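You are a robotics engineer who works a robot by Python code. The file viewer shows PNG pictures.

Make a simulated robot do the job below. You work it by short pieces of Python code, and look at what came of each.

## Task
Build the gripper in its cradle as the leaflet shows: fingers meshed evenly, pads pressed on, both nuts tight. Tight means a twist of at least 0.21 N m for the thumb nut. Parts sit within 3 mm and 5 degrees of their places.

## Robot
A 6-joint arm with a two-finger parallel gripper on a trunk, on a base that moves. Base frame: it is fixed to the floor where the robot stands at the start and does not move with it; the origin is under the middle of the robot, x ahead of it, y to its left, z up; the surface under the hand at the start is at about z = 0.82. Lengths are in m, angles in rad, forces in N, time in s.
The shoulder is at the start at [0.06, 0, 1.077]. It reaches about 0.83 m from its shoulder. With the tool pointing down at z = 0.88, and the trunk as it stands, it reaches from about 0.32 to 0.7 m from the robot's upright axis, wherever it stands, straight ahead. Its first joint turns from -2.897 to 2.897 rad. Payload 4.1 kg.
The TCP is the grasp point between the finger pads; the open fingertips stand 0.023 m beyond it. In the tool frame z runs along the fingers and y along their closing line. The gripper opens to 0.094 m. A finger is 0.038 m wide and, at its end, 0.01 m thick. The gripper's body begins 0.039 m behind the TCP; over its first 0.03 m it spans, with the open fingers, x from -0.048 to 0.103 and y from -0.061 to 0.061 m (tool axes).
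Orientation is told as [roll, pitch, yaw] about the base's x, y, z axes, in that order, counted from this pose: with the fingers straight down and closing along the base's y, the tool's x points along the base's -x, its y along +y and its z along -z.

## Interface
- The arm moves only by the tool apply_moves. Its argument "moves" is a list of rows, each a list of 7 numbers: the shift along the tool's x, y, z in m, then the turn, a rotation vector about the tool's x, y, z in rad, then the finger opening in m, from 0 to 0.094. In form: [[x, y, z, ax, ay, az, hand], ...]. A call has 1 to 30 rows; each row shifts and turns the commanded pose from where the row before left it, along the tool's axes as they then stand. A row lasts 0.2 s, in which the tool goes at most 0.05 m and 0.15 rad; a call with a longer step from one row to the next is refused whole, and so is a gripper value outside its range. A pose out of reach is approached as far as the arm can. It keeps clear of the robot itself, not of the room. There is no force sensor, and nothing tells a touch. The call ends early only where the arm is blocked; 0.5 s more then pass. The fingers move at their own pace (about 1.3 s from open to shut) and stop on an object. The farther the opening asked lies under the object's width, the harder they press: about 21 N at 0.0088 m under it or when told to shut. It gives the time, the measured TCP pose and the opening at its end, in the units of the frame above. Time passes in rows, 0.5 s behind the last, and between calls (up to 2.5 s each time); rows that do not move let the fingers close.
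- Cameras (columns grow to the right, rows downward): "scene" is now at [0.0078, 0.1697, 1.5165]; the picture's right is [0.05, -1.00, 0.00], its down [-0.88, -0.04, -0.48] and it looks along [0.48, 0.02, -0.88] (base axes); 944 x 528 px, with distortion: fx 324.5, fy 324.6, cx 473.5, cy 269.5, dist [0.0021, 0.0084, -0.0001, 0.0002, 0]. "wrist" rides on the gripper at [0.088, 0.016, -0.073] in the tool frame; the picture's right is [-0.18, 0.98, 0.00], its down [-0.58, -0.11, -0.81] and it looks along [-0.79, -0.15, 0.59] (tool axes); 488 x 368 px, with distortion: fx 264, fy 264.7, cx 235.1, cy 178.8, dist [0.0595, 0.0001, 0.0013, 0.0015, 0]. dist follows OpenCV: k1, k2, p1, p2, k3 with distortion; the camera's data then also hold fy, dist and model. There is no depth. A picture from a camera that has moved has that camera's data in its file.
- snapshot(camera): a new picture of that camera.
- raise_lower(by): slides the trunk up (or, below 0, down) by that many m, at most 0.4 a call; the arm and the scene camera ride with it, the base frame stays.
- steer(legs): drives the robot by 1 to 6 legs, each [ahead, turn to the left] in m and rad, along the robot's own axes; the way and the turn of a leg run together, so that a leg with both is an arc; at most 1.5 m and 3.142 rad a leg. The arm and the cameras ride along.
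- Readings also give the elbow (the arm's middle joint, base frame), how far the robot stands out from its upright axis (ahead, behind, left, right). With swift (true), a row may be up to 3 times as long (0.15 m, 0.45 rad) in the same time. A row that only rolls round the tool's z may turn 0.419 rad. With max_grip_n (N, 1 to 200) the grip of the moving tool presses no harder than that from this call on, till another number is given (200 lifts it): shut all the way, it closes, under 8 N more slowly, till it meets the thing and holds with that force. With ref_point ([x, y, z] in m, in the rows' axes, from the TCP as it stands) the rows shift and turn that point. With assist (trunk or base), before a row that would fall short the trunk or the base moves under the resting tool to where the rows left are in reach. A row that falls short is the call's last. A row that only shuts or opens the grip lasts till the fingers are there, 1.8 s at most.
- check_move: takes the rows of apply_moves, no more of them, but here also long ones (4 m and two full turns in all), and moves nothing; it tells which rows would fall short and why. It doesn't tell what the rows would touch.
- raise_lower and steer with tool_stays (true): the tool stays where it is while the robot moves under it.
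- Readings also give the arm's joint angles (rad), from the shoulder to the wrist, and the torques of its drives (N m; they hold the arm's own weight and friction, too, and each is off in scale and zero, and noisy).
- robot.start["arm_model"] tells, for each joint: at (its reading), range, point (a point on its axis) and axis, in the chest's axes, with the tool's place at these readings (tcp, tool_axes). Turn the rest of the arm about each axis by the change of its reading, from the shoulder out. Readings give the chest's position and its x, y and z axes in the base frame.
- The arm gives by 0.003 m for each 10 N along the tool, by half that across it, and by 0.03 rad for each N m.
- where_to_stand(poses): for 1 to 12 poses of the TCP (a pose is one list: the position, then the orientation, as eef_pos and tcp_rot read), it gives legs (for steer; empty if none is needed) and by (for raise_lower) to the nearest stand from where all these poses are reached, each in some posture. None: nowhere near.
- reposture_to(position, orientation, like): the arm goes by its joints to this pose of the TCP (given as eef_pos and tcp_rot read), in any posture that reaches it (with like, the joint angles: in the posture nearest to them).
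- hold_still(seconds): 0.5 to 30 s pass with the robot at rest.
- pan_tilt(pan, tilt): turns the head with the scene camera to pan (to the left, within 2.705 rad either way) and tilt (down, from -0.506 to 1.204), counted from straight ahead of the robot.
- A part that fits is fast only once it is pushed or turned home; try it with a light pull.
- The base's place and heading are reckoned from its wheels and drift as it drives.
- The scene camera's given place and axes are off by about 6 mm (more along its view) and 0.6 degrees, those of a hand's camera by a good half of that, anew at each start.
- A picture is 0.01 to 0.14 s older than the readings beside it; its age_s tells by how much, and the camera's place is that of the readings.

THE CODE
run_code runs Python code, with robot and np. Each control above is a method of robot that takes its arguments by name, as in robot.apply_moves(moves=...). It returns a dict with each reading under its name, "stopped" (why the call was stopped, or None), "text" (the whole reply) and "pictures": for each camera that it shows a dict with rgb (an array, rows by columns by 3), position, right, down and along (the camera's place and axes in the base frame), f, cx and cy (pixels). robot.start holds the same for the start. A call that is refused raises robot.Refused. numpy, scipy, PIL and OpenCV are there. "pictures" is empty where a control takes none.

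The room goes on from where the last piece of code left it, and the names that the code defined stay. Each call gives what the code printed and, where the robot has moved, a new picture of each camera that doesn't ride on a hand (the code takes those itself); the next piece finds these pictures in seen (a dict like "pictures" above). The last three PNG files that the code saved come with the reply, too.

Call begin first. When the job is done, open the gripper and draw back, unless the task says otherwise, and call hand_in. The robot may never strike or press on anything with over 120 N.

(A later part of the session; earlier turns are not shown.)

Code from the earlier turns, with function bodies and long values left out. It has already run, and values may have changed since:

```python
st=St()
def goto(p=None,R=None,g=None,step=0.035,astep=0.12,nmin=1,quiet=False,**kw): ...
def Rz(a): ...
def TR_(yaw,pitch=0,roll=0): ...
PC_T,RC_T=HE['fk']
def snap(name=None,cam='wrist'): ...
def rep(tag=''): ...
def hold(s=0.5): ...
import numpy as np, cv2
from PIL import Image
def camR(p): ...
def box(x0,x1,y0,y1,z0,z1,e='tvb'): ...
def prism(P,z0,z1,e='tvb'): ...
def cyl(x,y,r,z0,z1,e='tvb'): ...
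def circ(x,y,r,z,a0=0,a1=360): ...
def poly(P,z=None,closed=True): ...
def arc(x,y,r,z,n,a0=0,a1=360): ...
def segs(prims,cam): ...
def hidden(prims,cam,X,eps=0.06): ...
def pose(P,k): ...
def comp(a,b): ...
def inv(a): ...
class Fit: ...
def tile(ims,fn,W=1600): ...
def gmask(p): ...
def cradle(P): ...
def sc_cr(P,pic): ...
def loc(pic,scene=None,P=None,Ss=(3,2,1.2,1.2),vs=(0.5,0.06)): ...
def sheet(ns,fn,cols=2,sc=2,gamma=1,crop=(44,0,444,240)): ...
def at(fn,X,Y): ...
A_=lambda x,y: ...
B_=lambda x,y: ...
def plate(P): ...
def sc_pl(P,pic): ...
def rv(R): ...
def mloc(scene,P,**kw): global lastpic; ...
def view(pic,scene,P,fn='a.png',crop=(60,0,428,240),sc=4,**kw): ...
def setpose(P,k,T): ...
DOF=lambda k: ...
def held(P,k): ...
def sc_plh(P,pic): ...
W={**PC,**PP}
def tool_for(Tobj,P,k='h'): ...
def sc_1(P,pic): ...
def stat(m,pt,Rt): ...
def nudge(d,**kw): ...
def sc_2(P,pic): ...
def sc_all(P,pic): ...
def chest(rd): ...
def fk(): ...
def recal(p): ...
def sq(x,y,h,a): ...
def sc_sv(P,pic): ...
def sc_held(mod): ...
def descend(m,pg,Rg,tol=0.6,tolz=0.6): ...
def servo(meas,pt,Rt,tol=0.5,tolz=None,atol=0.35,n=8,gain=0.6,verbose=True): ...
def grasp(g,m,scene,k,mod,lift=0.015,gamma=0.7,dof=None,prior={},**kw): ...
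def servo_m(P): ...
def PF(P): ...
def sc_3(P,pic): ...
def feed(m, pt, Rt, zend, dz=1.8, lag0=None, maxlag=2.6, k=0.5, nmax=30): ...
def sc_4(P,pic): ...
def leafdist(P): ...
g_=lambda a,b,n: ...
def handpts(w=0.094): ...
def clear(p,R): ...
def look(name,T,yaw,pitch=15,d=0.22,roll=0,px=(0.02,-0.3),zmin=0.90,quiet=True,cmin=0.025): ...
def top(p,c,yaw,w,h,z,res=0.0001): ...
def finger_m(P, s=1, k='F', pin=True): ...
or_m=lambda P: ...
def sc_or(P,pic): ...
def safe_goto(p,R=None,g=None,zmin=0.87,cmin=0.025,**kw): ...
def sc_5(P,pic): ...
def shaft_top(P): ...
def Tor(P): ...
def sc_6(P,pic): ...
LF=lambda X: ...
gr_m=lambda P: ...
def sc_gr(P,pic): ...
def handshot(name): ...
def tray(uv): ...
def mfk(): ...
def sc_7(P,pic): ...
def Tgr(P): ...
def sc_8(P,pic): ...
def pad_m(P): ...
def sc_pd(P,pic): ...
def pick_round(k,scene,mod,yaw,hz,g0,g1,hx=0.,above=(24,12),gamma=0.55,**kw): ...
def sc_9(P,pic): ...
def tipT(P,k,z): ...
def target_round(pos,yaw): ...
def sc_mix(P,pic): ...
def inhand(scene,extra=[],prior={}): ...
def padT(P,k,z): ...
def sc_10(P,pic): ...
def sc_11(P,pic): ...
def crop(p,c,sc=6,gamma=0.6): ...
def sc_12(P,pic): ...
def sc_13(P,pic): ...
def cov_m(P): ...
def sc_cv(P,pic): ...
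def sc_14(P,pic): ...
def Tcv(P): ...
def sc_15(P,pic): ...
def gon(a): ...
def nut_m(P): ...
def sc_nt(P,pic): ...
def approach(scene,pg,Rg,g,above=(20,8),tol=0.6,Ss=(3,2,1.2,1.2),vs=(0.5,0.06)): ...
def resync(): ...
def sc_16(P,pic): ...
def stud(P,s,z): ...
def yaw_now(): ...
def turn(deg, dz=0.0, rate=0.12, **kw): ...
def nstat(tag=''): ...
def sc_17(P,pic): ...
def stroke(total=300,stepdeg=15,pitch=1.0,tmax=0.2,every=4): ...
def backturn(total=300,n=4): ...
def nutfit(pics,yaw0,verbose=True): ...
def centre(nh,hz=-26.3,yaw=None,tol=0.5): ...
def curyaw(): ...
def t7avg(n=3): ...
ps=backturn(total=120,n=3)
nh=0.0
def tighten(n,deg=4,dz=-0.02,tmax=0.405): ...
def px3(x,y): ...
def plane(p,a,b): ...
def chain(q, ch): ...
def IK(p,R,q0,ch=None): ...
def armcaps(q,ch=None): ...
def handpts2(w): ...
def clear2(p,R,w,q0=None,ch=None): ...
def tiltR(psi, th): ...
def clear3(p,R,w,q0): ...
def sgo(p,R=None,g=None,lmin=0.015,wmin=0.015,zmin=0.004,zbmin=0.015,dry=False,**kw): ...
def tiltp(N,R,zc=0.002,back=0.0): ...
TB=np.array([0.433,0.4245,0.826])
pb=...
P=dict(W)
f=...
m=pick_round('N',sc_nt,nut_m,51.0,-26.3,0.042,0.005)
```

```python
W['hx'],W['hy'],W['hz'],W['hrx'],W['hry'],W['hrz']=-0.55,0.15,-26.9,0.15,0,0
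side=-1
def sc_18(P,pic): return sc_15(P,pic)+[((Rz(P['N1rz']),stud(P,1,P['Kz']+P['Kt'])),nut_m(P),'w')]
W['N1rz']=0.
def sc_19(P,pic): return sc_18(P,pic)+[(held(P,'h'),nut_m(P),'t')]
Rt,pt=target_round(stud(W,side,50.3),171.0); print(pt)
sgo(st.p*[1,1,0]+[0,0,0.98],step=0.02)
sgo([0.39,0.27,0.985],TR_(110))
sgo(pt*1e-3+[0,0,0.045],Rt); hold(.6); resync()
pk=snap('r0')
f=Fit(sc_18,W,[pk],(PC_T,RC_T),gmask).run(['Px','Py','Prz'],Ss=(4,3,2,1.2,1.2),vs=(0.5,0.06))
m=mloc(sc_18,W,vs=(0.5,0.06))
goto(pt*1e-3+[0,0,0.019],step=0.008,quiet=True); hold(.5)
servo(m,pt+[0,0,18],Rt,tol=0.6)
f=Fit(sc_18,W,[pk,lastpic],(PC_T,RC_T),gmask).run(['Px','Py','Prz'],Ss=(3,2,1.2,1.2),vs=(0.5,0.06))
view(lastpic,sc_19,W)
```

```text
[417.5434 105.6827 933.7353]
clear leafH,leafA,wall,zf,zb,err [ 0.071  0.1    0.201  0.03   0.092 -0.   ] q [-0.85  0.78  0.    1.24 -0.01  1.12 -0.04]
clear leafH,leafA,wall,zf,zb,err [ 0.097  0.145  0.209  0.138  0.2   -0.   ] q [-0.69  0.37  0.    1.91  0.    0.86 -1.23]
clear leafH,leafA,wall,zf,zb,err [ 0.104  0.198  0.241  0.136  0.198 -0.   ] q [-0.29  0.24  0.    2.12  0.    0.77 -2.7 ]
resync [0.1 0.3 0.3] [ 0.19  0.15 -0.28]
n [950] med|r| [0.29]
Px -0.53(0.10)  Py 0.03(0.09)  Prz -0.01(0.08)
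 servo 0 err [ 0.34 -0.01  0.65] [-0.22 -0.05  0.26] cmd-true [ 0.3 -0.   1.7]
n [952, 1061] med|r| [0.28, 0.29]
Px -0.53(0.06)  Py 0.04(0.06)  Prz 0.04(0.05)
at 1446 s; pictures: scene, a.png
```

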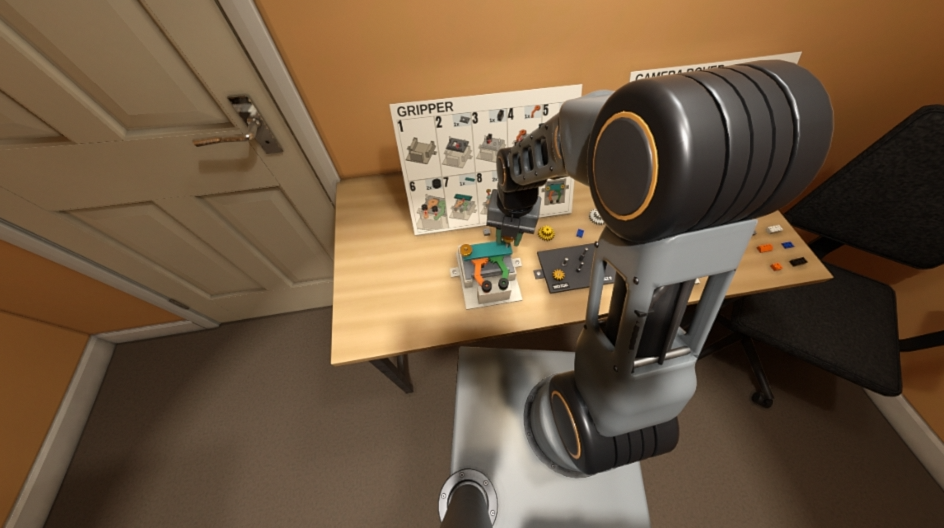

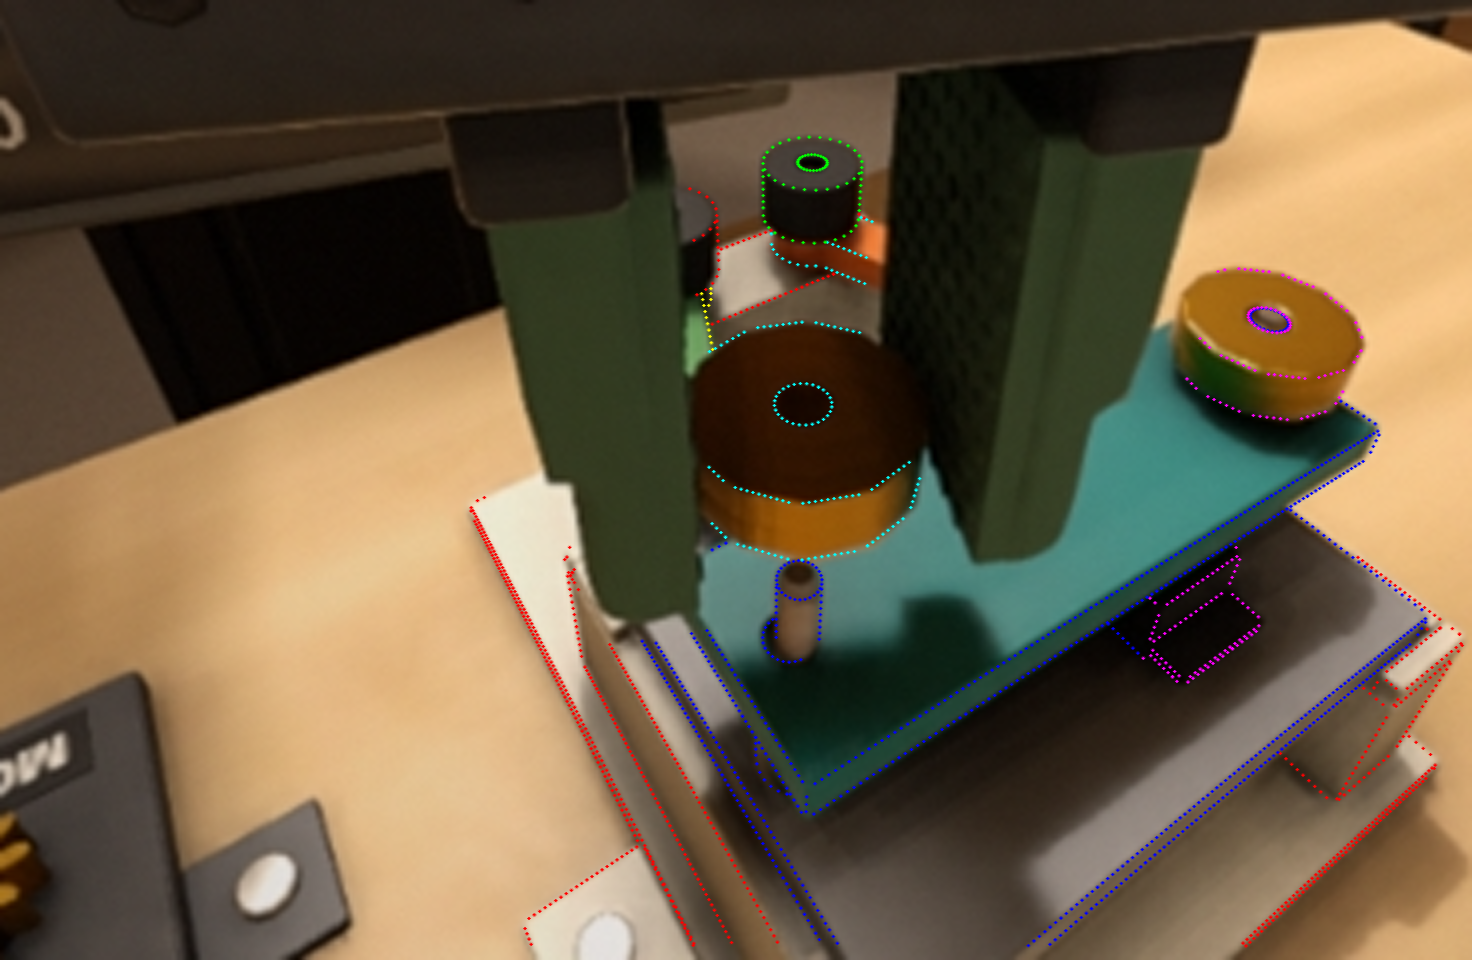

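```python
for k in ['Px','Py','Prz']: W[k]=f.P[k]
Rt,pt=target_round(stud(W,side,50.3),171.0)
nudge([0,0,-6.5],step=0.003); servo(m,pt+[0,0,11],Rt,tol=0.5)
nudge([0,0,-6],step=0.003); servo(m,pt+[0,0,5],Rt,tol=0.4)
nudge([0,0,-3.3],step=0.002); ok=servo(m,pt+[0,0,1.5],Rt,tol=0.3,tolz=0.7)
if ok: print(feed(m,pt,Rt,-14,dz=1.2,maxlag=1.8))
view(lastpic,sc_19,W)
```

```text
servo 3 err [-0.05  0.28 -0.08] [ 0.26 -0.05 -0.21] cmd-true [ 1.  -0.8  1.4]
 servo 2 err [-0.12  0.23 -0.39] [-0.22 -0.06 -0.23] cmd-true [0.9 0.  1.7]
 servo 2 err [-0.28 -0.07 -0.55] [-0.21 -0.15  0.27] cmd-true [1.1 0.4 0.6]
at [0.19 0.09 0.91] [ 0.23  0.05 -0.27] cmd-true [1.1 0.1 0.6] [0.12, -12.43, 0.38, -5.63, -0.01, -0.06, 0.05] 0.0268
at [ 0.26  0.17 -0.28] [ 0.23  0.09 -0.27] cmd-true [1.  0.  0.6] [0.14, -12.27, 0.36, -5.41, -0.01, -0.05, 0.05] 0.0268
at [ 0.3   0.17 -0.28] [ 0.23  0.09 -0.26] cmd-true [ 0.8  0.  -0.6] [0.23, -12.28, 0.28, -5.54, -0.01, -0.06, 0.07] 0.0268
at [-0.76  0.44 -2.47] [ 0.22  0.02 -0.25] cmd-true [ 1.7 -0.3  0.3] [0.25, -12.4, 0.36, -5.57, 0.02, -0.05, 0.07] 0.0268
at [ 0.03 -0.6  -3.67] [ 0.23  0.07 -0.29] cmd-true [1.3 0.6 0.3] [0.22, -12.28, 0.29, -5.32, -0.01, -0.1, 0.08] 0.0268
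at [ 0.11  0.43 -5.08] [0.21 0.   0.17] cmd-true [ 1.2 -0.2  0.6] [0.05, -12.52, 0.35, -5.33, 0.05, -0.1, 0.06] 0.0268
at [-0.04 -0.44 -5.31] [0.22 0.07 0.15] cmd-true [ 1.4  0.5 -0.4] [0.12, -12.38, 0.33, -5.4, 0.03, -0.04, 0.05] 0.0268
at [-0.77  0.64 -7.73] [0.24 0.07 0.1 ] cmd-true [ 2.1 -0.4  0.8] [-0.1, -12.33, 0.33, -5.1, 0.05, -0.01, 0.03] 0.0268
at [-0.65  0.59 -9.1 ] [0.26 0.09 0.12] cmd-true [ 2.4 -0.6  1. ] [0.03, -12.75, 0.36, -5.29, 0.05, -0.04, 0.06] 0.0268
at [-0.04 -0.19 -9.84] [ 0.21 -0.02  0.22] cmd-true [ 2.1 -0.2  0.5] [0.18, -12.72, 0.37, -5.35, -0.03, -0.05, 0.05] 0.0268
at [-0.03 -0.21 -9.82] [ 0.21 -0.02  0.21] cmd-true [ 2.1 -0.1 -0.7] [0.21, -12.48, 0.42, -5.28, -0.03, -0.05, 0.07] 0.0268
at [ 0.01 -0.16 -9.91] [0.21 0.01 0.2 ] cmd-true [ 2.1 -0.1 -1.8] [0.03, -10.62, 0.34, -4.4, 0.01, -0.21, 0.06] 0.0268
contact, lag -2.4
(False, array([ 0.0061, -0.1584, -9.9145]))
at 1468 s; pictures: scene, a.png
```

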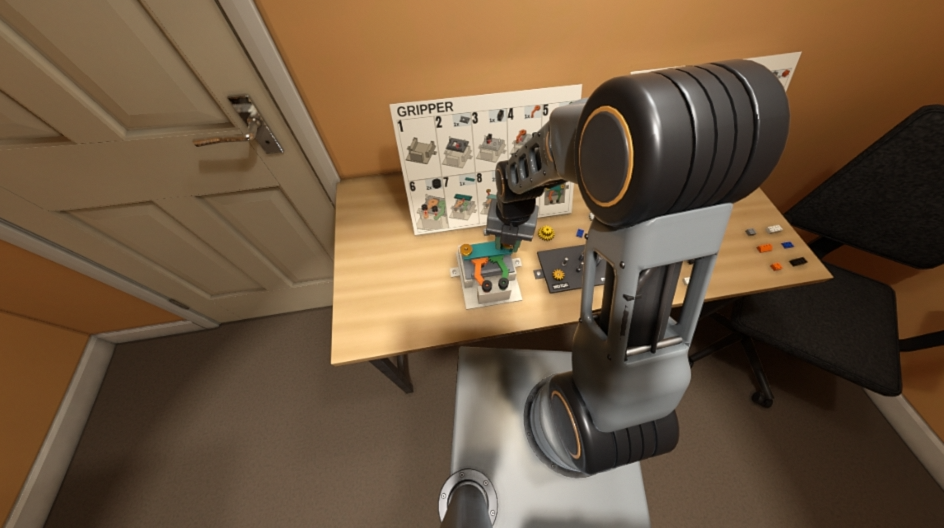

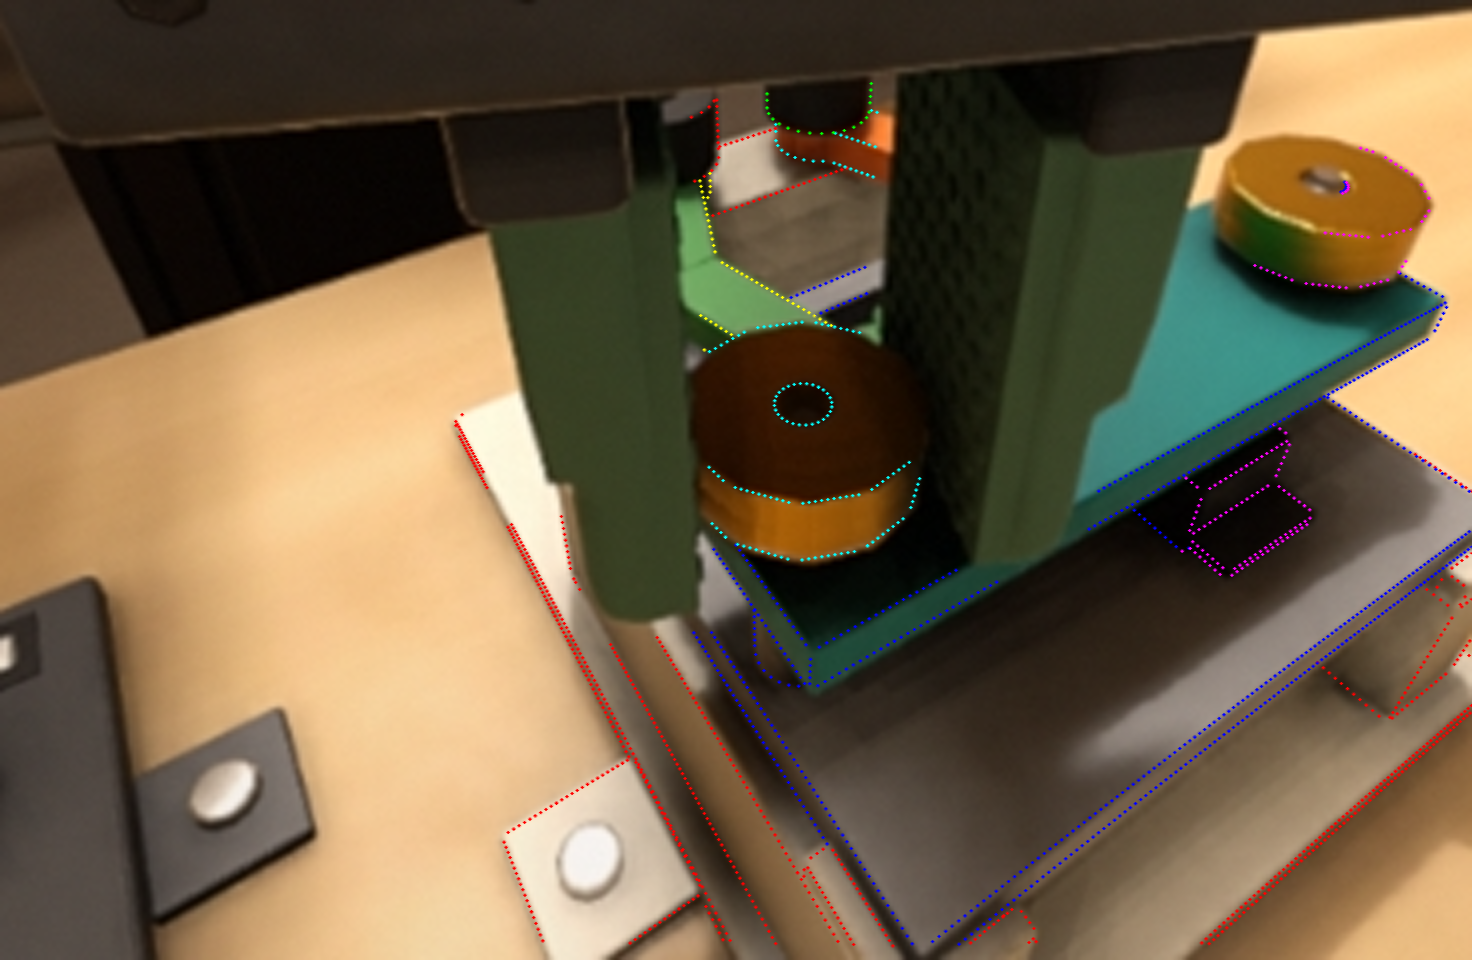

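```python
def stroke2(total=300,stepdeg=15,tmax=0.2,every=4,t2lo=-11.9,t2hi=-10.4,pitch=1.0):
    done=0;i=0;out=[]
    while done<total:
        t2=st.last['joint torques'][1]
        ex=-0.3 if t2<t2lo else (0.25 if t2>t2hi else 0)
        turn(stepdeg,dz=-pitch*stepdeg/360+ex); done+=stepdeg;i+=1
        t=st.last['joint torques']; out.append('%d:%.2f/%.1f'%(done,t[6],t[1]))
        if i%every==0 or t[6]>tmax or done>=total:
            print('  ',' '.join(out)); out=[]
            e,_,_=nstat('%d'%done)
            if e[2]+W['hz']*-1-23<2.0: print('fingertips close to the cover'); return done,True
        if t[6]>tmax: return done,True
    return done,False
nstat('start')
r=stroke2(); print(r)
view(lastpic,sc_19,W)
```

```text
start q7 -2.714 t7 0.06 t2 -10.6 nut [ 0.01 -0.05  3.95] cmd-true [ 2.1 -0.1 -1.8] yawlag 0.25 w 0.0268
   15:0.08/-9.7 30:0.07/-10.2 45:0.07/-11.1 60:0.10/-10.9
60 q7 -1.653 t7 0.10 t2 -10.9 nut [ 0.22 -0.39  3.84] cmd-true [ 1.4 -0.2 -1.4] yawlag 0.51 w 0.0268
   75:0.11/-10.3 90:0.10/-11.0 105:0.10/-11.1 120:0.13/-10.7
120 q7 -0.604 t7 0.13 t2 -10.7 nut [-0.06  0.05  3.37] cmd-true [ 1.3 -0.3 -0.8] yawlag 0.32 w 0.0268
   135:0.11/-11.0 150:0.11/-10.8 165:0.08/-10.2 180:0.10/-10.9
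180 q7 0.449 t7 0.10 t2 -10.9 nut [-0.18 -0.45  3.11] cmd-true [ 1.2  0.7 -0.5] yawlag 0.07 w 0.0268
   195:0.10/-11.2 210:0.10/-12.2 225:0.07/-11.3 240:0.10/-12.2
240 q7 1.489 t7 0.10 t2 -12.2 nut [-0.01 -0.97  2.62] cmd-true [ 1.7  1.5 -0.5] yawlag 0.26 w 0.0267
   255:0.11/-12.6 270:0.09/-11.6 285:0.13/-12.2 300:0.10/-11.6
300 q7 2.531 t7 0.10 t2 -11.6 nut [-0.19 -0.45  2.57] cmd-true [ 2.4  0.8 -1.5] yawlag 0.28 w 0.0267
(300, False)
at 1486 s; pictures: scene, a.png
```

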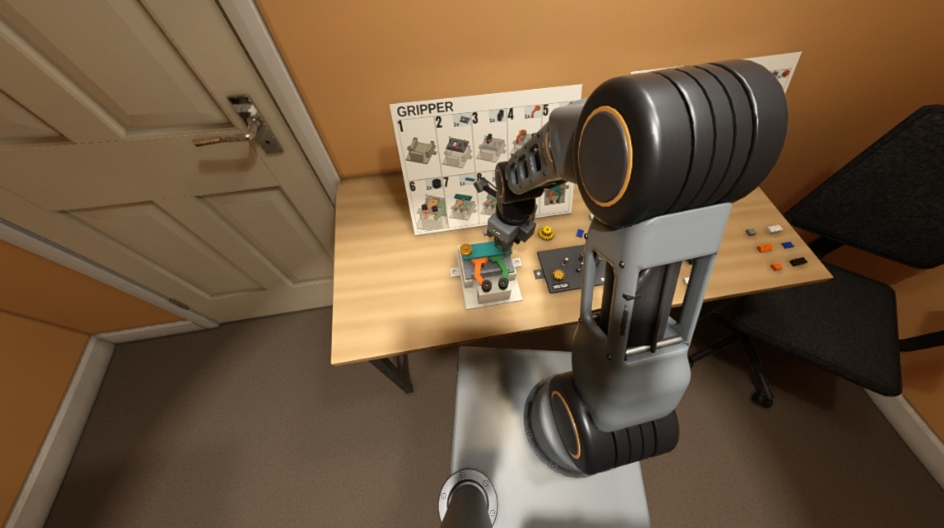

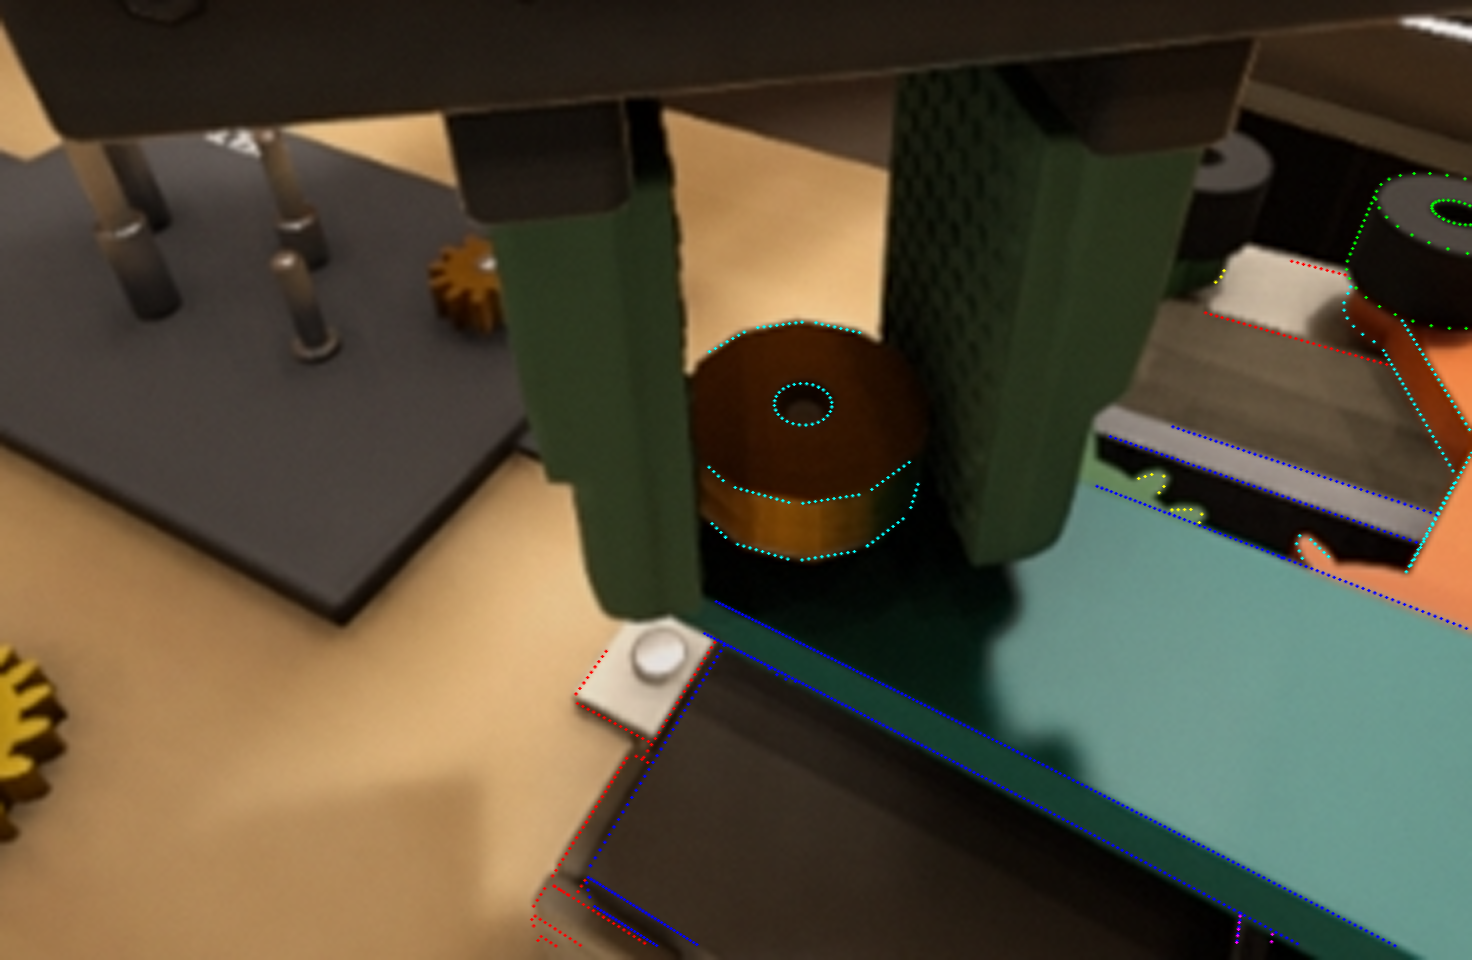

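```python
def sc_17(P,pic): return sc_18(P,pic)+sc_nt(P,pic)
def cycle_back():
    global nh,f,ps
    nudge([0,0,0.8])
    ps=backturn()
    f=nutfit(ps,176)
    for k in ['Px','Py','Prz']: W[k]=f.P[k]
    nh=f.P['Nz']-stud(W,side,W['Kz']+W['Kt'])[2]
    Image.fromarray(f.draw(2,crop=(60,0,428,240),sc=4)).save('b.png')
nh=3.0
cycle_back()
centre(nh,hz=-26.7,yaw=171.0)
goto(g=0.0,quiet=True); hold(0.8); nstat('gripped')
r=stroke2(); print(r)
if not r[1]: nh-=0.83; cycle_back()
```

```text
n [794, 678, 876, 1242, 1136] med|r| [0.37, 0.26, 0.23, 0.29, 0.33]
Nx 419.09(0.05)  Ny 105.59(0.05)  Nz 896.15(0.05)  Nrz 177.83(0.83)  Px 0.35(0.04)  Py 0.15(0.04)  Prz 0.10(0.03)
nut rel. stud [ 0.02 -0.06  3.17] rz 177.8
 servo 4 err [-0.43 -0.2   0.52] [-0.13 -0.01 -0.14] cmd-true [1.6 0.5 0.1]
gripped q7 -2.705 t7 0.05 t2 -12.3 nut [ 0.86 -0.46  2.37] cmd-true [1.7 0.4 0.2] yawlag 0.19 w 0.0252
   15:0.09/-12.3 30:0.10/-12.3 45:0.08/-11.7 60:0.09/-12.5
60 q7 -1.648 t7 0.09 t2 -12.5 nut [-0.1  -0.83  2.05] cmd-true [ 2.2  0.5 -0.5] yawlag 0.21 w 0.0252
   75:0.08/-11.1 90:0.11/-11.7 105:0.11/-11.0 120:0.10/-11.6
120 q7 -0.609 t7 0.10 t2 -11.6 nut [-0.84 -0.55  1.51] cmd-true [ 2.4  0.6 -0.4] yawlag 0.57 w 0.0252
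   135:0.06/-11.6 150:0.10/-10.6 165:0.14/-12.3 180:0.09/-12.1
180 q7 0.443 t7 0.09 t2 -12.1 nut [-1.09  0.4   2.16] cmd-true [ 2.6  0.2 -1.6] yawlag 0.01 w 0.0252
   195:0.07/-10.7 210:0.14/-10.8 225:0.10/-11.8 240:0.10/-11.9
240 q7 1.489 t7 0.10 t2 -11.9 nut [-0.1   0.8   1.63] cmd-true [ 2.3 -0.  -1.5] yawlag 0.20 w 0.0252
   255:0.12/-11.7 270:0.12/-12.4 285:0.14/-12.4 300:0.11/-11.6
300 q7 2.536 t7 0.11 t2 -11.6 nut [0.72 0.24 1.34] cmd-true [ 1.9  0.2 -2. ] yawlag 0.06 w 0.0252
(300, False)
n [799, 669, 887, 1262, 1148] med|r| [0.43, 0.27, 0.21, 0.26, 0.36]
Nx 419.14(0.05)  Ny 105.18(0.05)  Nz 895.31(0.05)  Nrz 177.76(0.84)  Px 0.09(0.04)  Py -0.34(0.04)  Prz 0.38(0.03)
nut rel. stud [ 0.02 -0.02  2.33] rz 177.8
at 1539 s; pictures: scene, b.png
```

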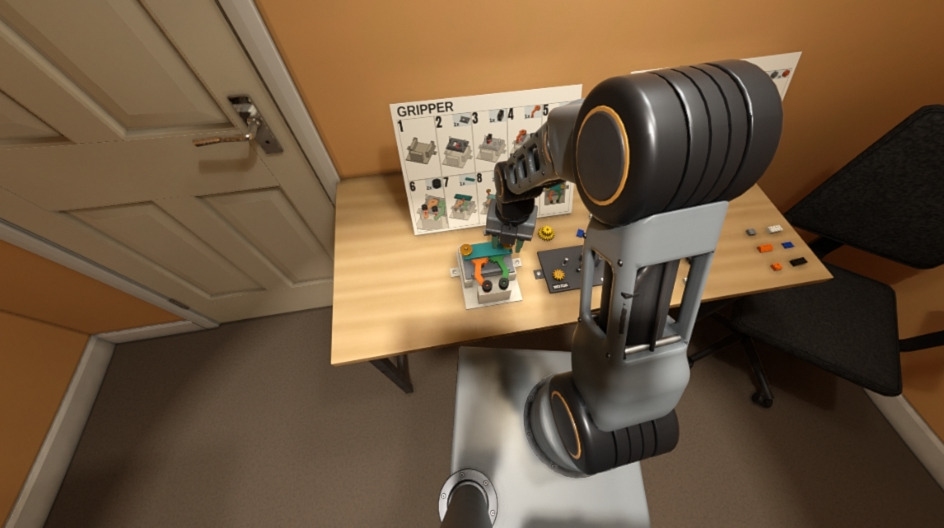

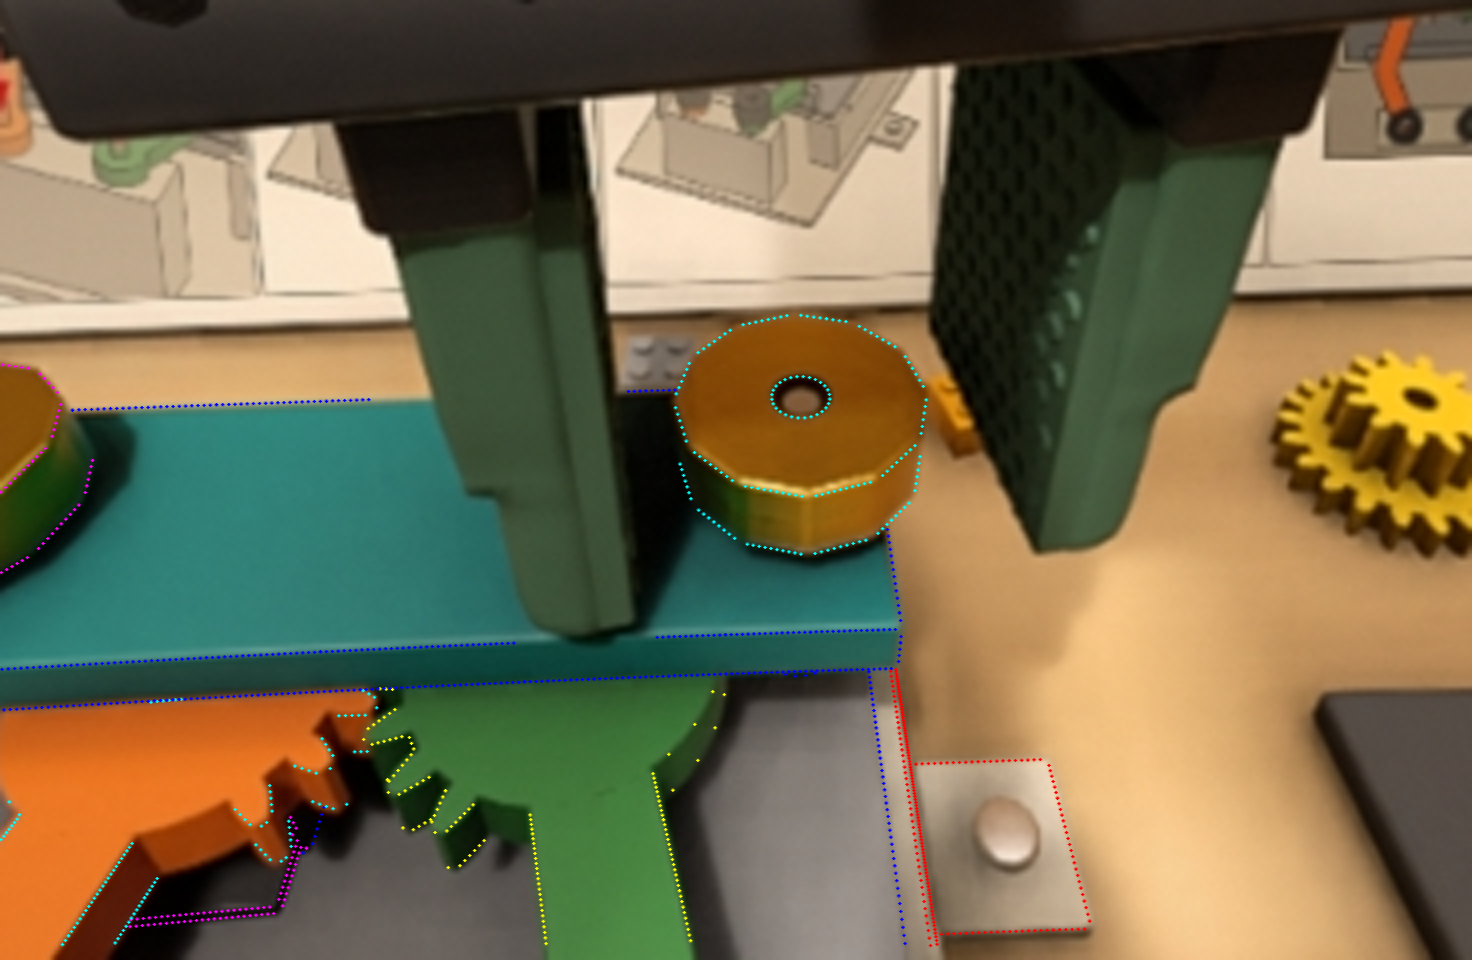

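```python
for it in range(2):
    centre(nh,hz=-26.9,yaw=171.0)
    goto(g=0.0,quiet=True); hold(0.8); nstat('gripped')
    r=stroke2(); print(r)
    if r[1]: view(lastpic,sc_19,W); break
    nh-=0.83; cycle_back()
```

```text
servo 4 err [0.47 0.09 0.16] [ 0.06 -0.08  0.11] cmd-true [ 1.3  0.5 -0.3]
gripped q7 -2.697 t7 0.06 t2 -12.3 nut [-0.04 -0.22  2.15] cmd-true [ 1.3  0.  -0.3] yawlag 0.20 w 0.0265
   15:0.11/-13.2 30:0.10/-12.4 45:0.13/-12.3 60:0.14/-12.2
60 q7 -1.660 t7 0.14 t2 -12.2 nut [-0.39 -0.32  1.94] cmd-true [ 1.3  0.1 -1.5] yawlag 0.60 w 0.0265
   75:0.11/-11.4 90:0.07/-11.3 105:0.12/-11.3 120:0.07/-11.6
120 q7 -0.611 t7 0.07 t2 -11.6 nut [-0.78 -0.16  1.61] cmd-true [ 1.3  0.2 -1.6] yawlag 0.68 w 0.0265
   135:0.13/-10.9 150:0.11/-11.7 165:0.11/-11.5 180:0.05/-11.8
180 q7 0.440 t7 0.05 t2 -11.8 nut [-0.25  0.2   1.86] cmd-true [ 0.7  0.4 -2. ] yawlag 0.30 w 0.0265
   195:0.11/-11.0 210:0.11/-11.4 225:0.10/-12.3 240:0.07/-12.9
240 q7 1.482 t7 0.07 t2 -12.9 nut [-0.17 -0.24  1.38] cmd-true [ 1.2  1.  -2. ] yawlag 0.42 w 0.0265
   255:0.12/-11.8 270:0.02/-10.8 285:0.06/-11.6 300:0.11/-11.0
300 q7 2.536 t7 0.11 t2 -11.0 nut [-0.14 -0.05  1.15] cmd-true [ 1.6  0.5 -2.2] yawlag 0.50 w 0.0265
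(300, False)
n [782, 681, 887, 1220, 1150] med|r| [0.36, 0.28, 0.25, 0.32, 0.34]
Nx 419.07(0.05)  Ny 105.77(0.05)  Nz 894.51(0.05)  Nrz 177.31(0.85)  Px 0.32(0.04)  Py 0.12(0.04)  Prz 0.24(0.03)
nut rel. stud [-0.05  0.13  1.53] rz 177.3
 servo 1 err [ 0.13  0.45 -0.1 ] [ 0.07 -0.09  0.23] cmd-true [ 1.   1.  -1.5]
gripped q7 -2.702 t7 0.08 t2 -12.5 nut [ 0.31 -0.63  1.77] cmd-true [ 1.1  0.6 -1.6] yawlag 0.52 w 0.0271
   15:0.08/-12.2 30:0.07/-12.8 45:0.12/-12.5 60:0.09/-11.5
60 q7 -1.662 t7 0.09 t2 -11.5 nut [-0.14 -1.    1.51] cmd-true [ 1.1  0.9 -2.7] yawlag 0.22 w 0.0271
   75:0.11/-11.5 90:0.08/-11.6 105:0.11/-11.4 120:0.09/-10.8
120 q7 -0.611 t7 0.09 t2 -10.8 nut [-0.89 -0.5   1.42] cmd-true [ 1.5  0.7 -2.8] yawlag 0.56 w 0.0271
   135:0.09/-10.5 150:0.08/-11.2 165:0.10/-11.6 180:0.12/-12.2
180 q7 0.449 t7 0.12 t2 -12.2 nut [-0.81  0.06  0.94] cmd-true [ 1.4  0.6 -2.5] yawlag 0.23 w 0.0271
   195:0.03/-11.9 210:0.09/-11.9 225:0.10/-11.3 240:0.10/-11.3
240 q7 1.489 t7 0.10 t2 -11.3 nut [-0.32  0.05  0.73] cmd-true [ 1.4  0.9 -3. ] yawlag 0.29 w 0.0271
   255:0.12/-11.4 270:0.09/-12.6 285:0.11/-11.5 300:0.09/-11.3
300 q7 2.534 t7 0.09 t2 -11.3 nut [0.4  0.32 0.55] cmd-true [ 1.1  0.3 -3.3] yawlag 0.69 w 0.027
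(300, False)
n [790, 694, 880, 1206, 1132] med|r| [0.36, 0.3, 0.27, 0.33, 0.34]
Nx 419.10(0.05)  Ny 105.87(0.05)  Nz 893.62(0.05)  Nrz 177.67(0.83)  Px 0.35(0.04)  Py 0.19(0.04)  Prz 0.24(0.03)
nut rel. stud [-0.02  0.15  0.64] rz 177.7
at 1614 s; pictures: scene, b.png
```

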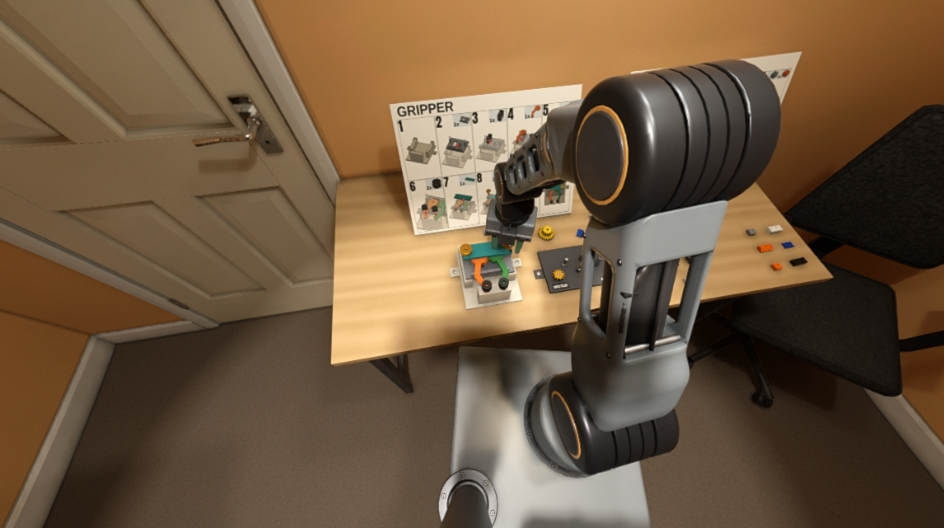

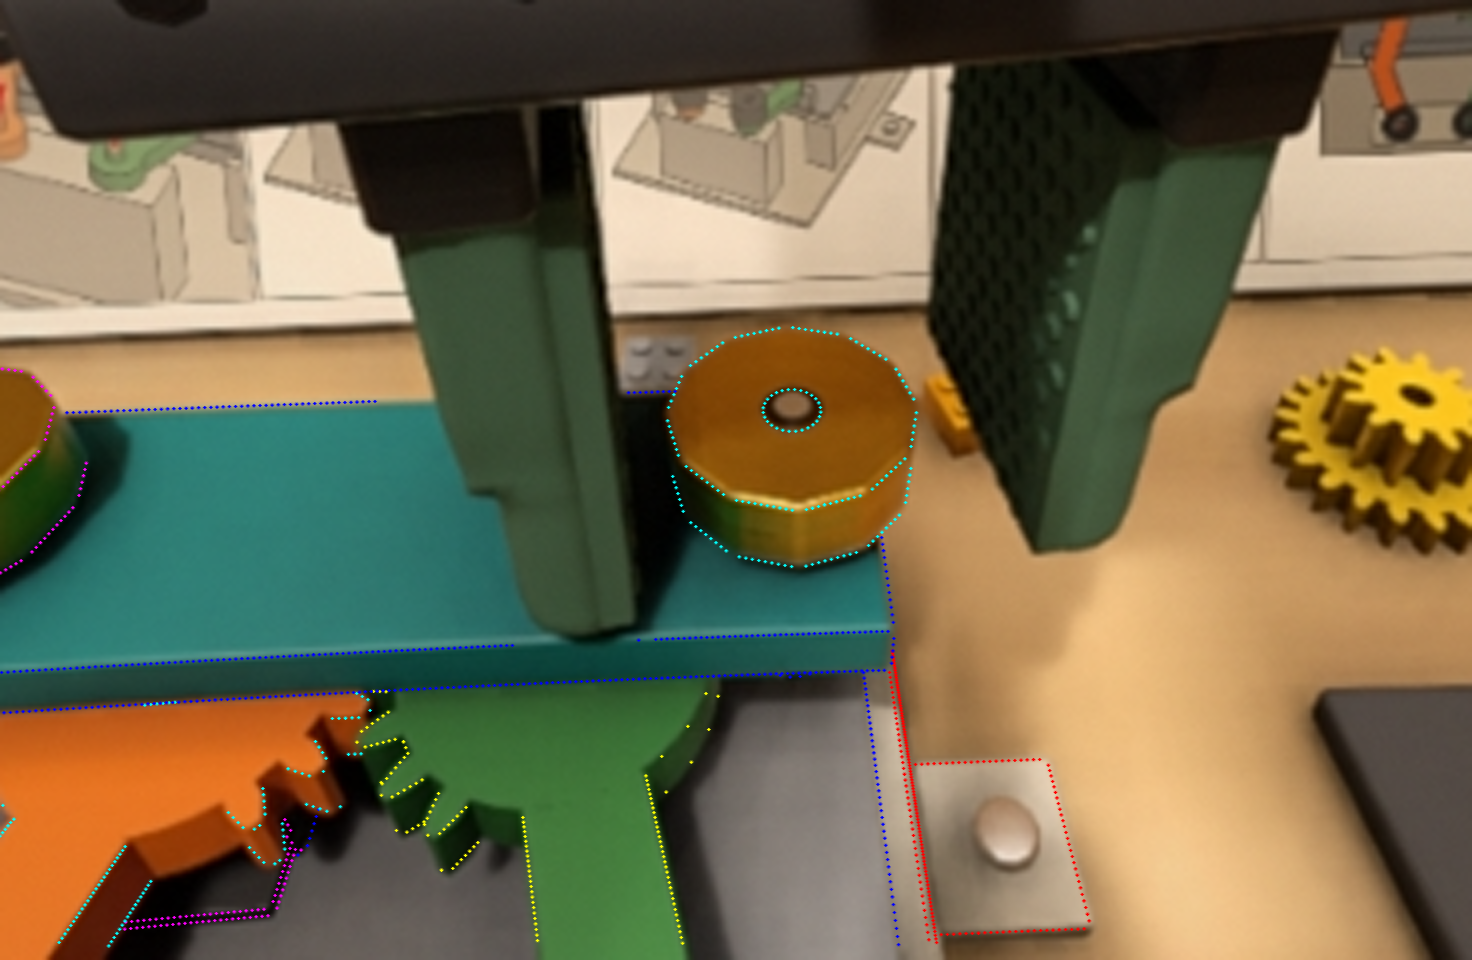

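```python
centre(nh,hz=-26.7,yaw=171.0)
goto(g=0.0,quiet=True); hold(0.8); nstat('gripped')
r=stroke2(total=270,stepdeg=10,every=6,tmax=0.27); print(r)
view(lastpic,sc_19,W)
```

```text
servo 2 err [-0.02  0.39 -0.06] [-0.04  0.06 -0.14] cmd-true [ 0.9  0.3 -1.9]
gripped q7 -2.702 t7 0.03 t2 -12.2 nut [ 0.64 -0.53  0.68] cmd-true [ 0.7 -0.1 -2.1] yawlag 0.46 w 0.0251
   10:0.12/-11.8 20:0.12/-12.3 30:0.10/-11.5 40:0.10/-11.8 50:0.10/-11.7 60:0.10/-12.8
60 q7 -1.655 t7 0.10 t2 -12.8 nut [-0.17 -1.46  0.51] cmd-true [ 1.   0.5 -2.7] yawlag 0.59 w 0.0251
   70:0.11/-11.6 80:0.10/-10.9 90:0.09/-12.4 100:0.10/-11.7 110:0.11/-12.4 120:0.09/-11.9
120 q7 -0.611 t7 0.09 t2 -11.9 nut [-1.21 -0.82  0.57] cmd-true [ 1.5  0.2 -3.8] yawlag 0.93 w 0.0251
   130:0.10/-10.6 140:0.12/-11.4 150:0.10/-11.3 160:0.09/-11.9 170:0.12/-10.9 180:0.12/-10.8
180 q7 0.438 t7 0.12 t2 -10.8 nut [-1.09 -0.01  0.06] cmd-true [ 1.4 -0.  -4.1] yawlag 0.72 w 0.0251
   190:0.15/-11.2 200:0.14/-10.1 210:0.17/-10.4 220:0.17/-11.3 230:0.18/-10.9 240:0.24/-10.8
240 q7 1.484 t7 0.24 t2 -10.8 nut [-0.17  0.28 -0.22] cmd-true [ 1.  -0.  -3.7] yawlag 0.66 w 0.0251
   250:0.23/-10.7 260:0.24/-11.9 270:0.27/-11.6
270 q7 1.997 t7 0.27 t2 -11.6 nut [ 0.13  0.08 -0.47] cmd-true [ 1.   0.1 -3.5] yawlag 0.96 w 0.0251
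(270, False)
at 1637 s; pictures: scene, a.png
```

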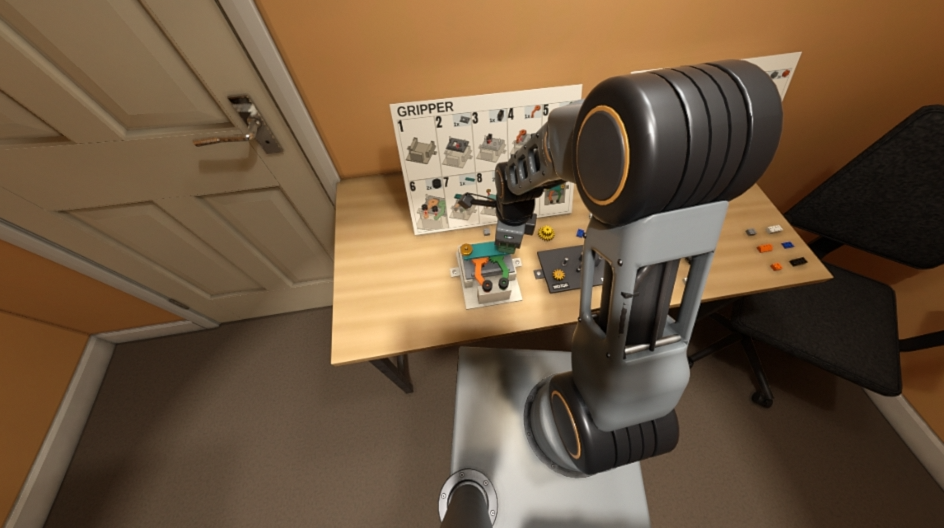

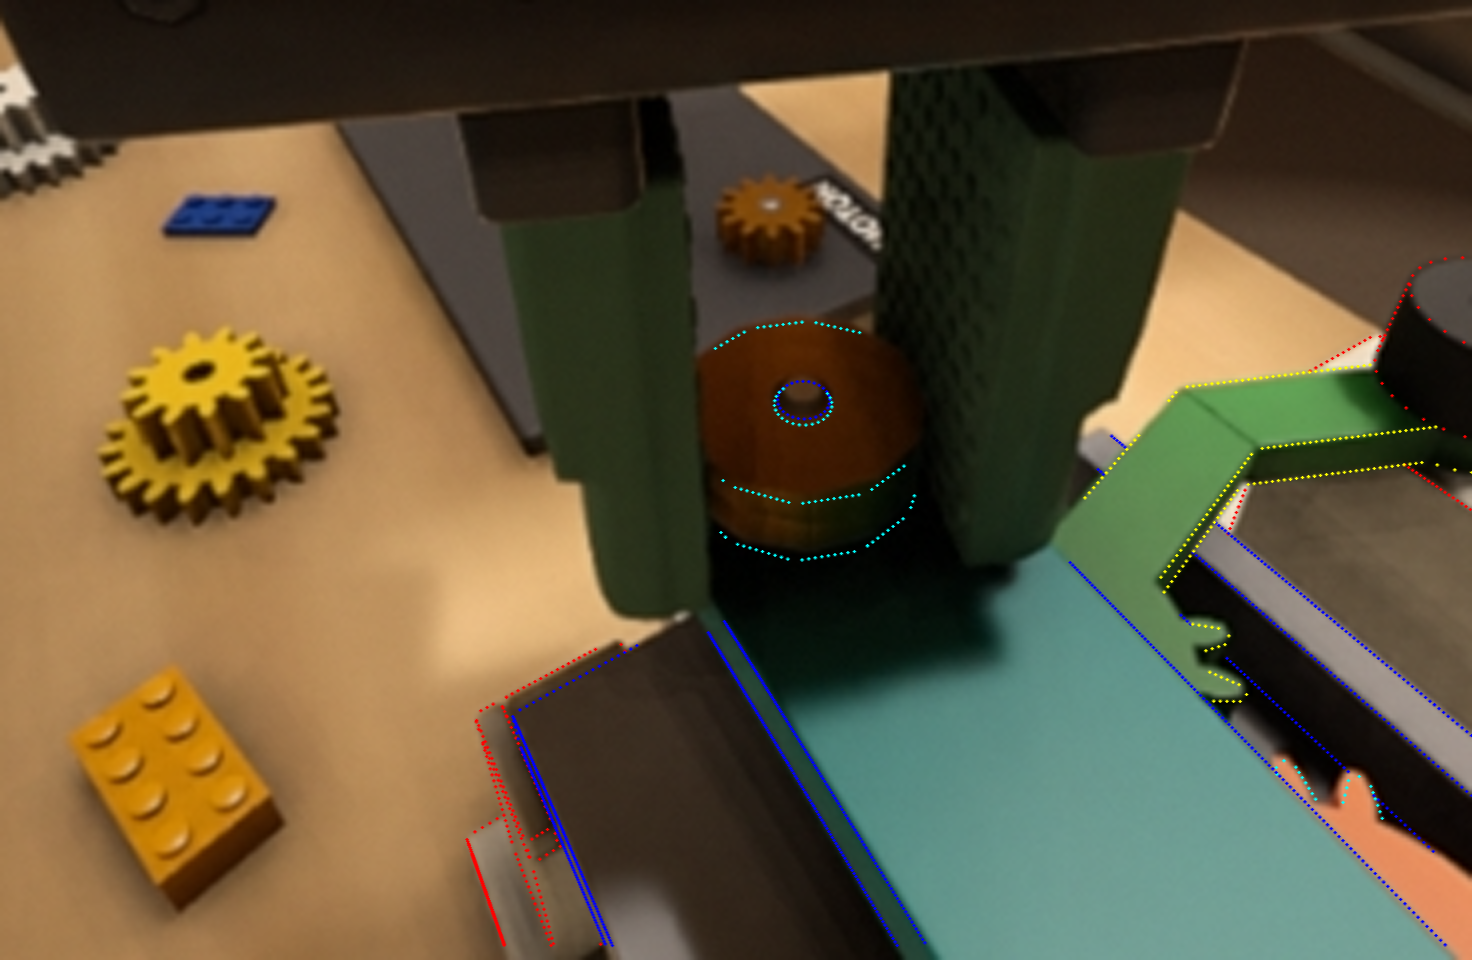

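```python
tighten(12,deg=4,dz=-0.03)
nstat()
view(lastpic,sc_19,W)
```

```text
yaw -103.3 q7 2.072 t7 0.26 t2 -11.2 w 0.0251 yawlag 0.64 z 920.2
yaw -107.3 q7 2.135 t7 0.28 t2 -10.7 w 0.0251 yawlag 0.82 z 919.7
yaw -111.3 q7 2.201 t7 0.31 t2 -10.9 w 0.0251 yawlag 0.95 z 919.7
yaw -115.3 q7 2.269 t7 0.31 t2 -11.0 w 0.0251 yawlag 1.05 z 919.7
yaw -119.3 q7 2.339 t7 0.30 t2 -10.9 w 0.0251 yawlag 0.95 z 919.7
yaw -123.3 q7 2.405 t7 0.31 t2 -10.1 w 0.0251 yawlag 1.00 z 919.3
yaw -127.3 q7 2.477 t7 0.32 t2 -11.0 w 0.0251 yawlag 0.99 z 919.7
yaw -131.3 q7 2.553 t7 0.35 t2 -10.9 w 0.0251 yawlag 0.69 z 919.7
yaw -135.3 q7 2.618 t7 0.31 t2 -10.8 w 0.0251 yawlag 0.96 z 919.7
yaw -139.3 q7 2.695 t7 0.33 t2 -10.9 w 0.0251 yawlag 0.76 z 919.7
yaw -143.3 q7 2.758 t7 0.35 t2 -10.6 w 0.0251 yawlag 1.15 z 919.3
yaw -147.3 q7 2.831 t7 0.39 t2 -10.6 w 0.0251 yawlag 0.85 z 920.0
 q7 2.831 t7 0.39 t2 -10.6 nut [-0.23 -0.53 -0.37] cmd-true [ 1.8  0.4 -4. ] yawlag 1.03 w 0.0251
at 1644 s; pictures: scene, a.png
```

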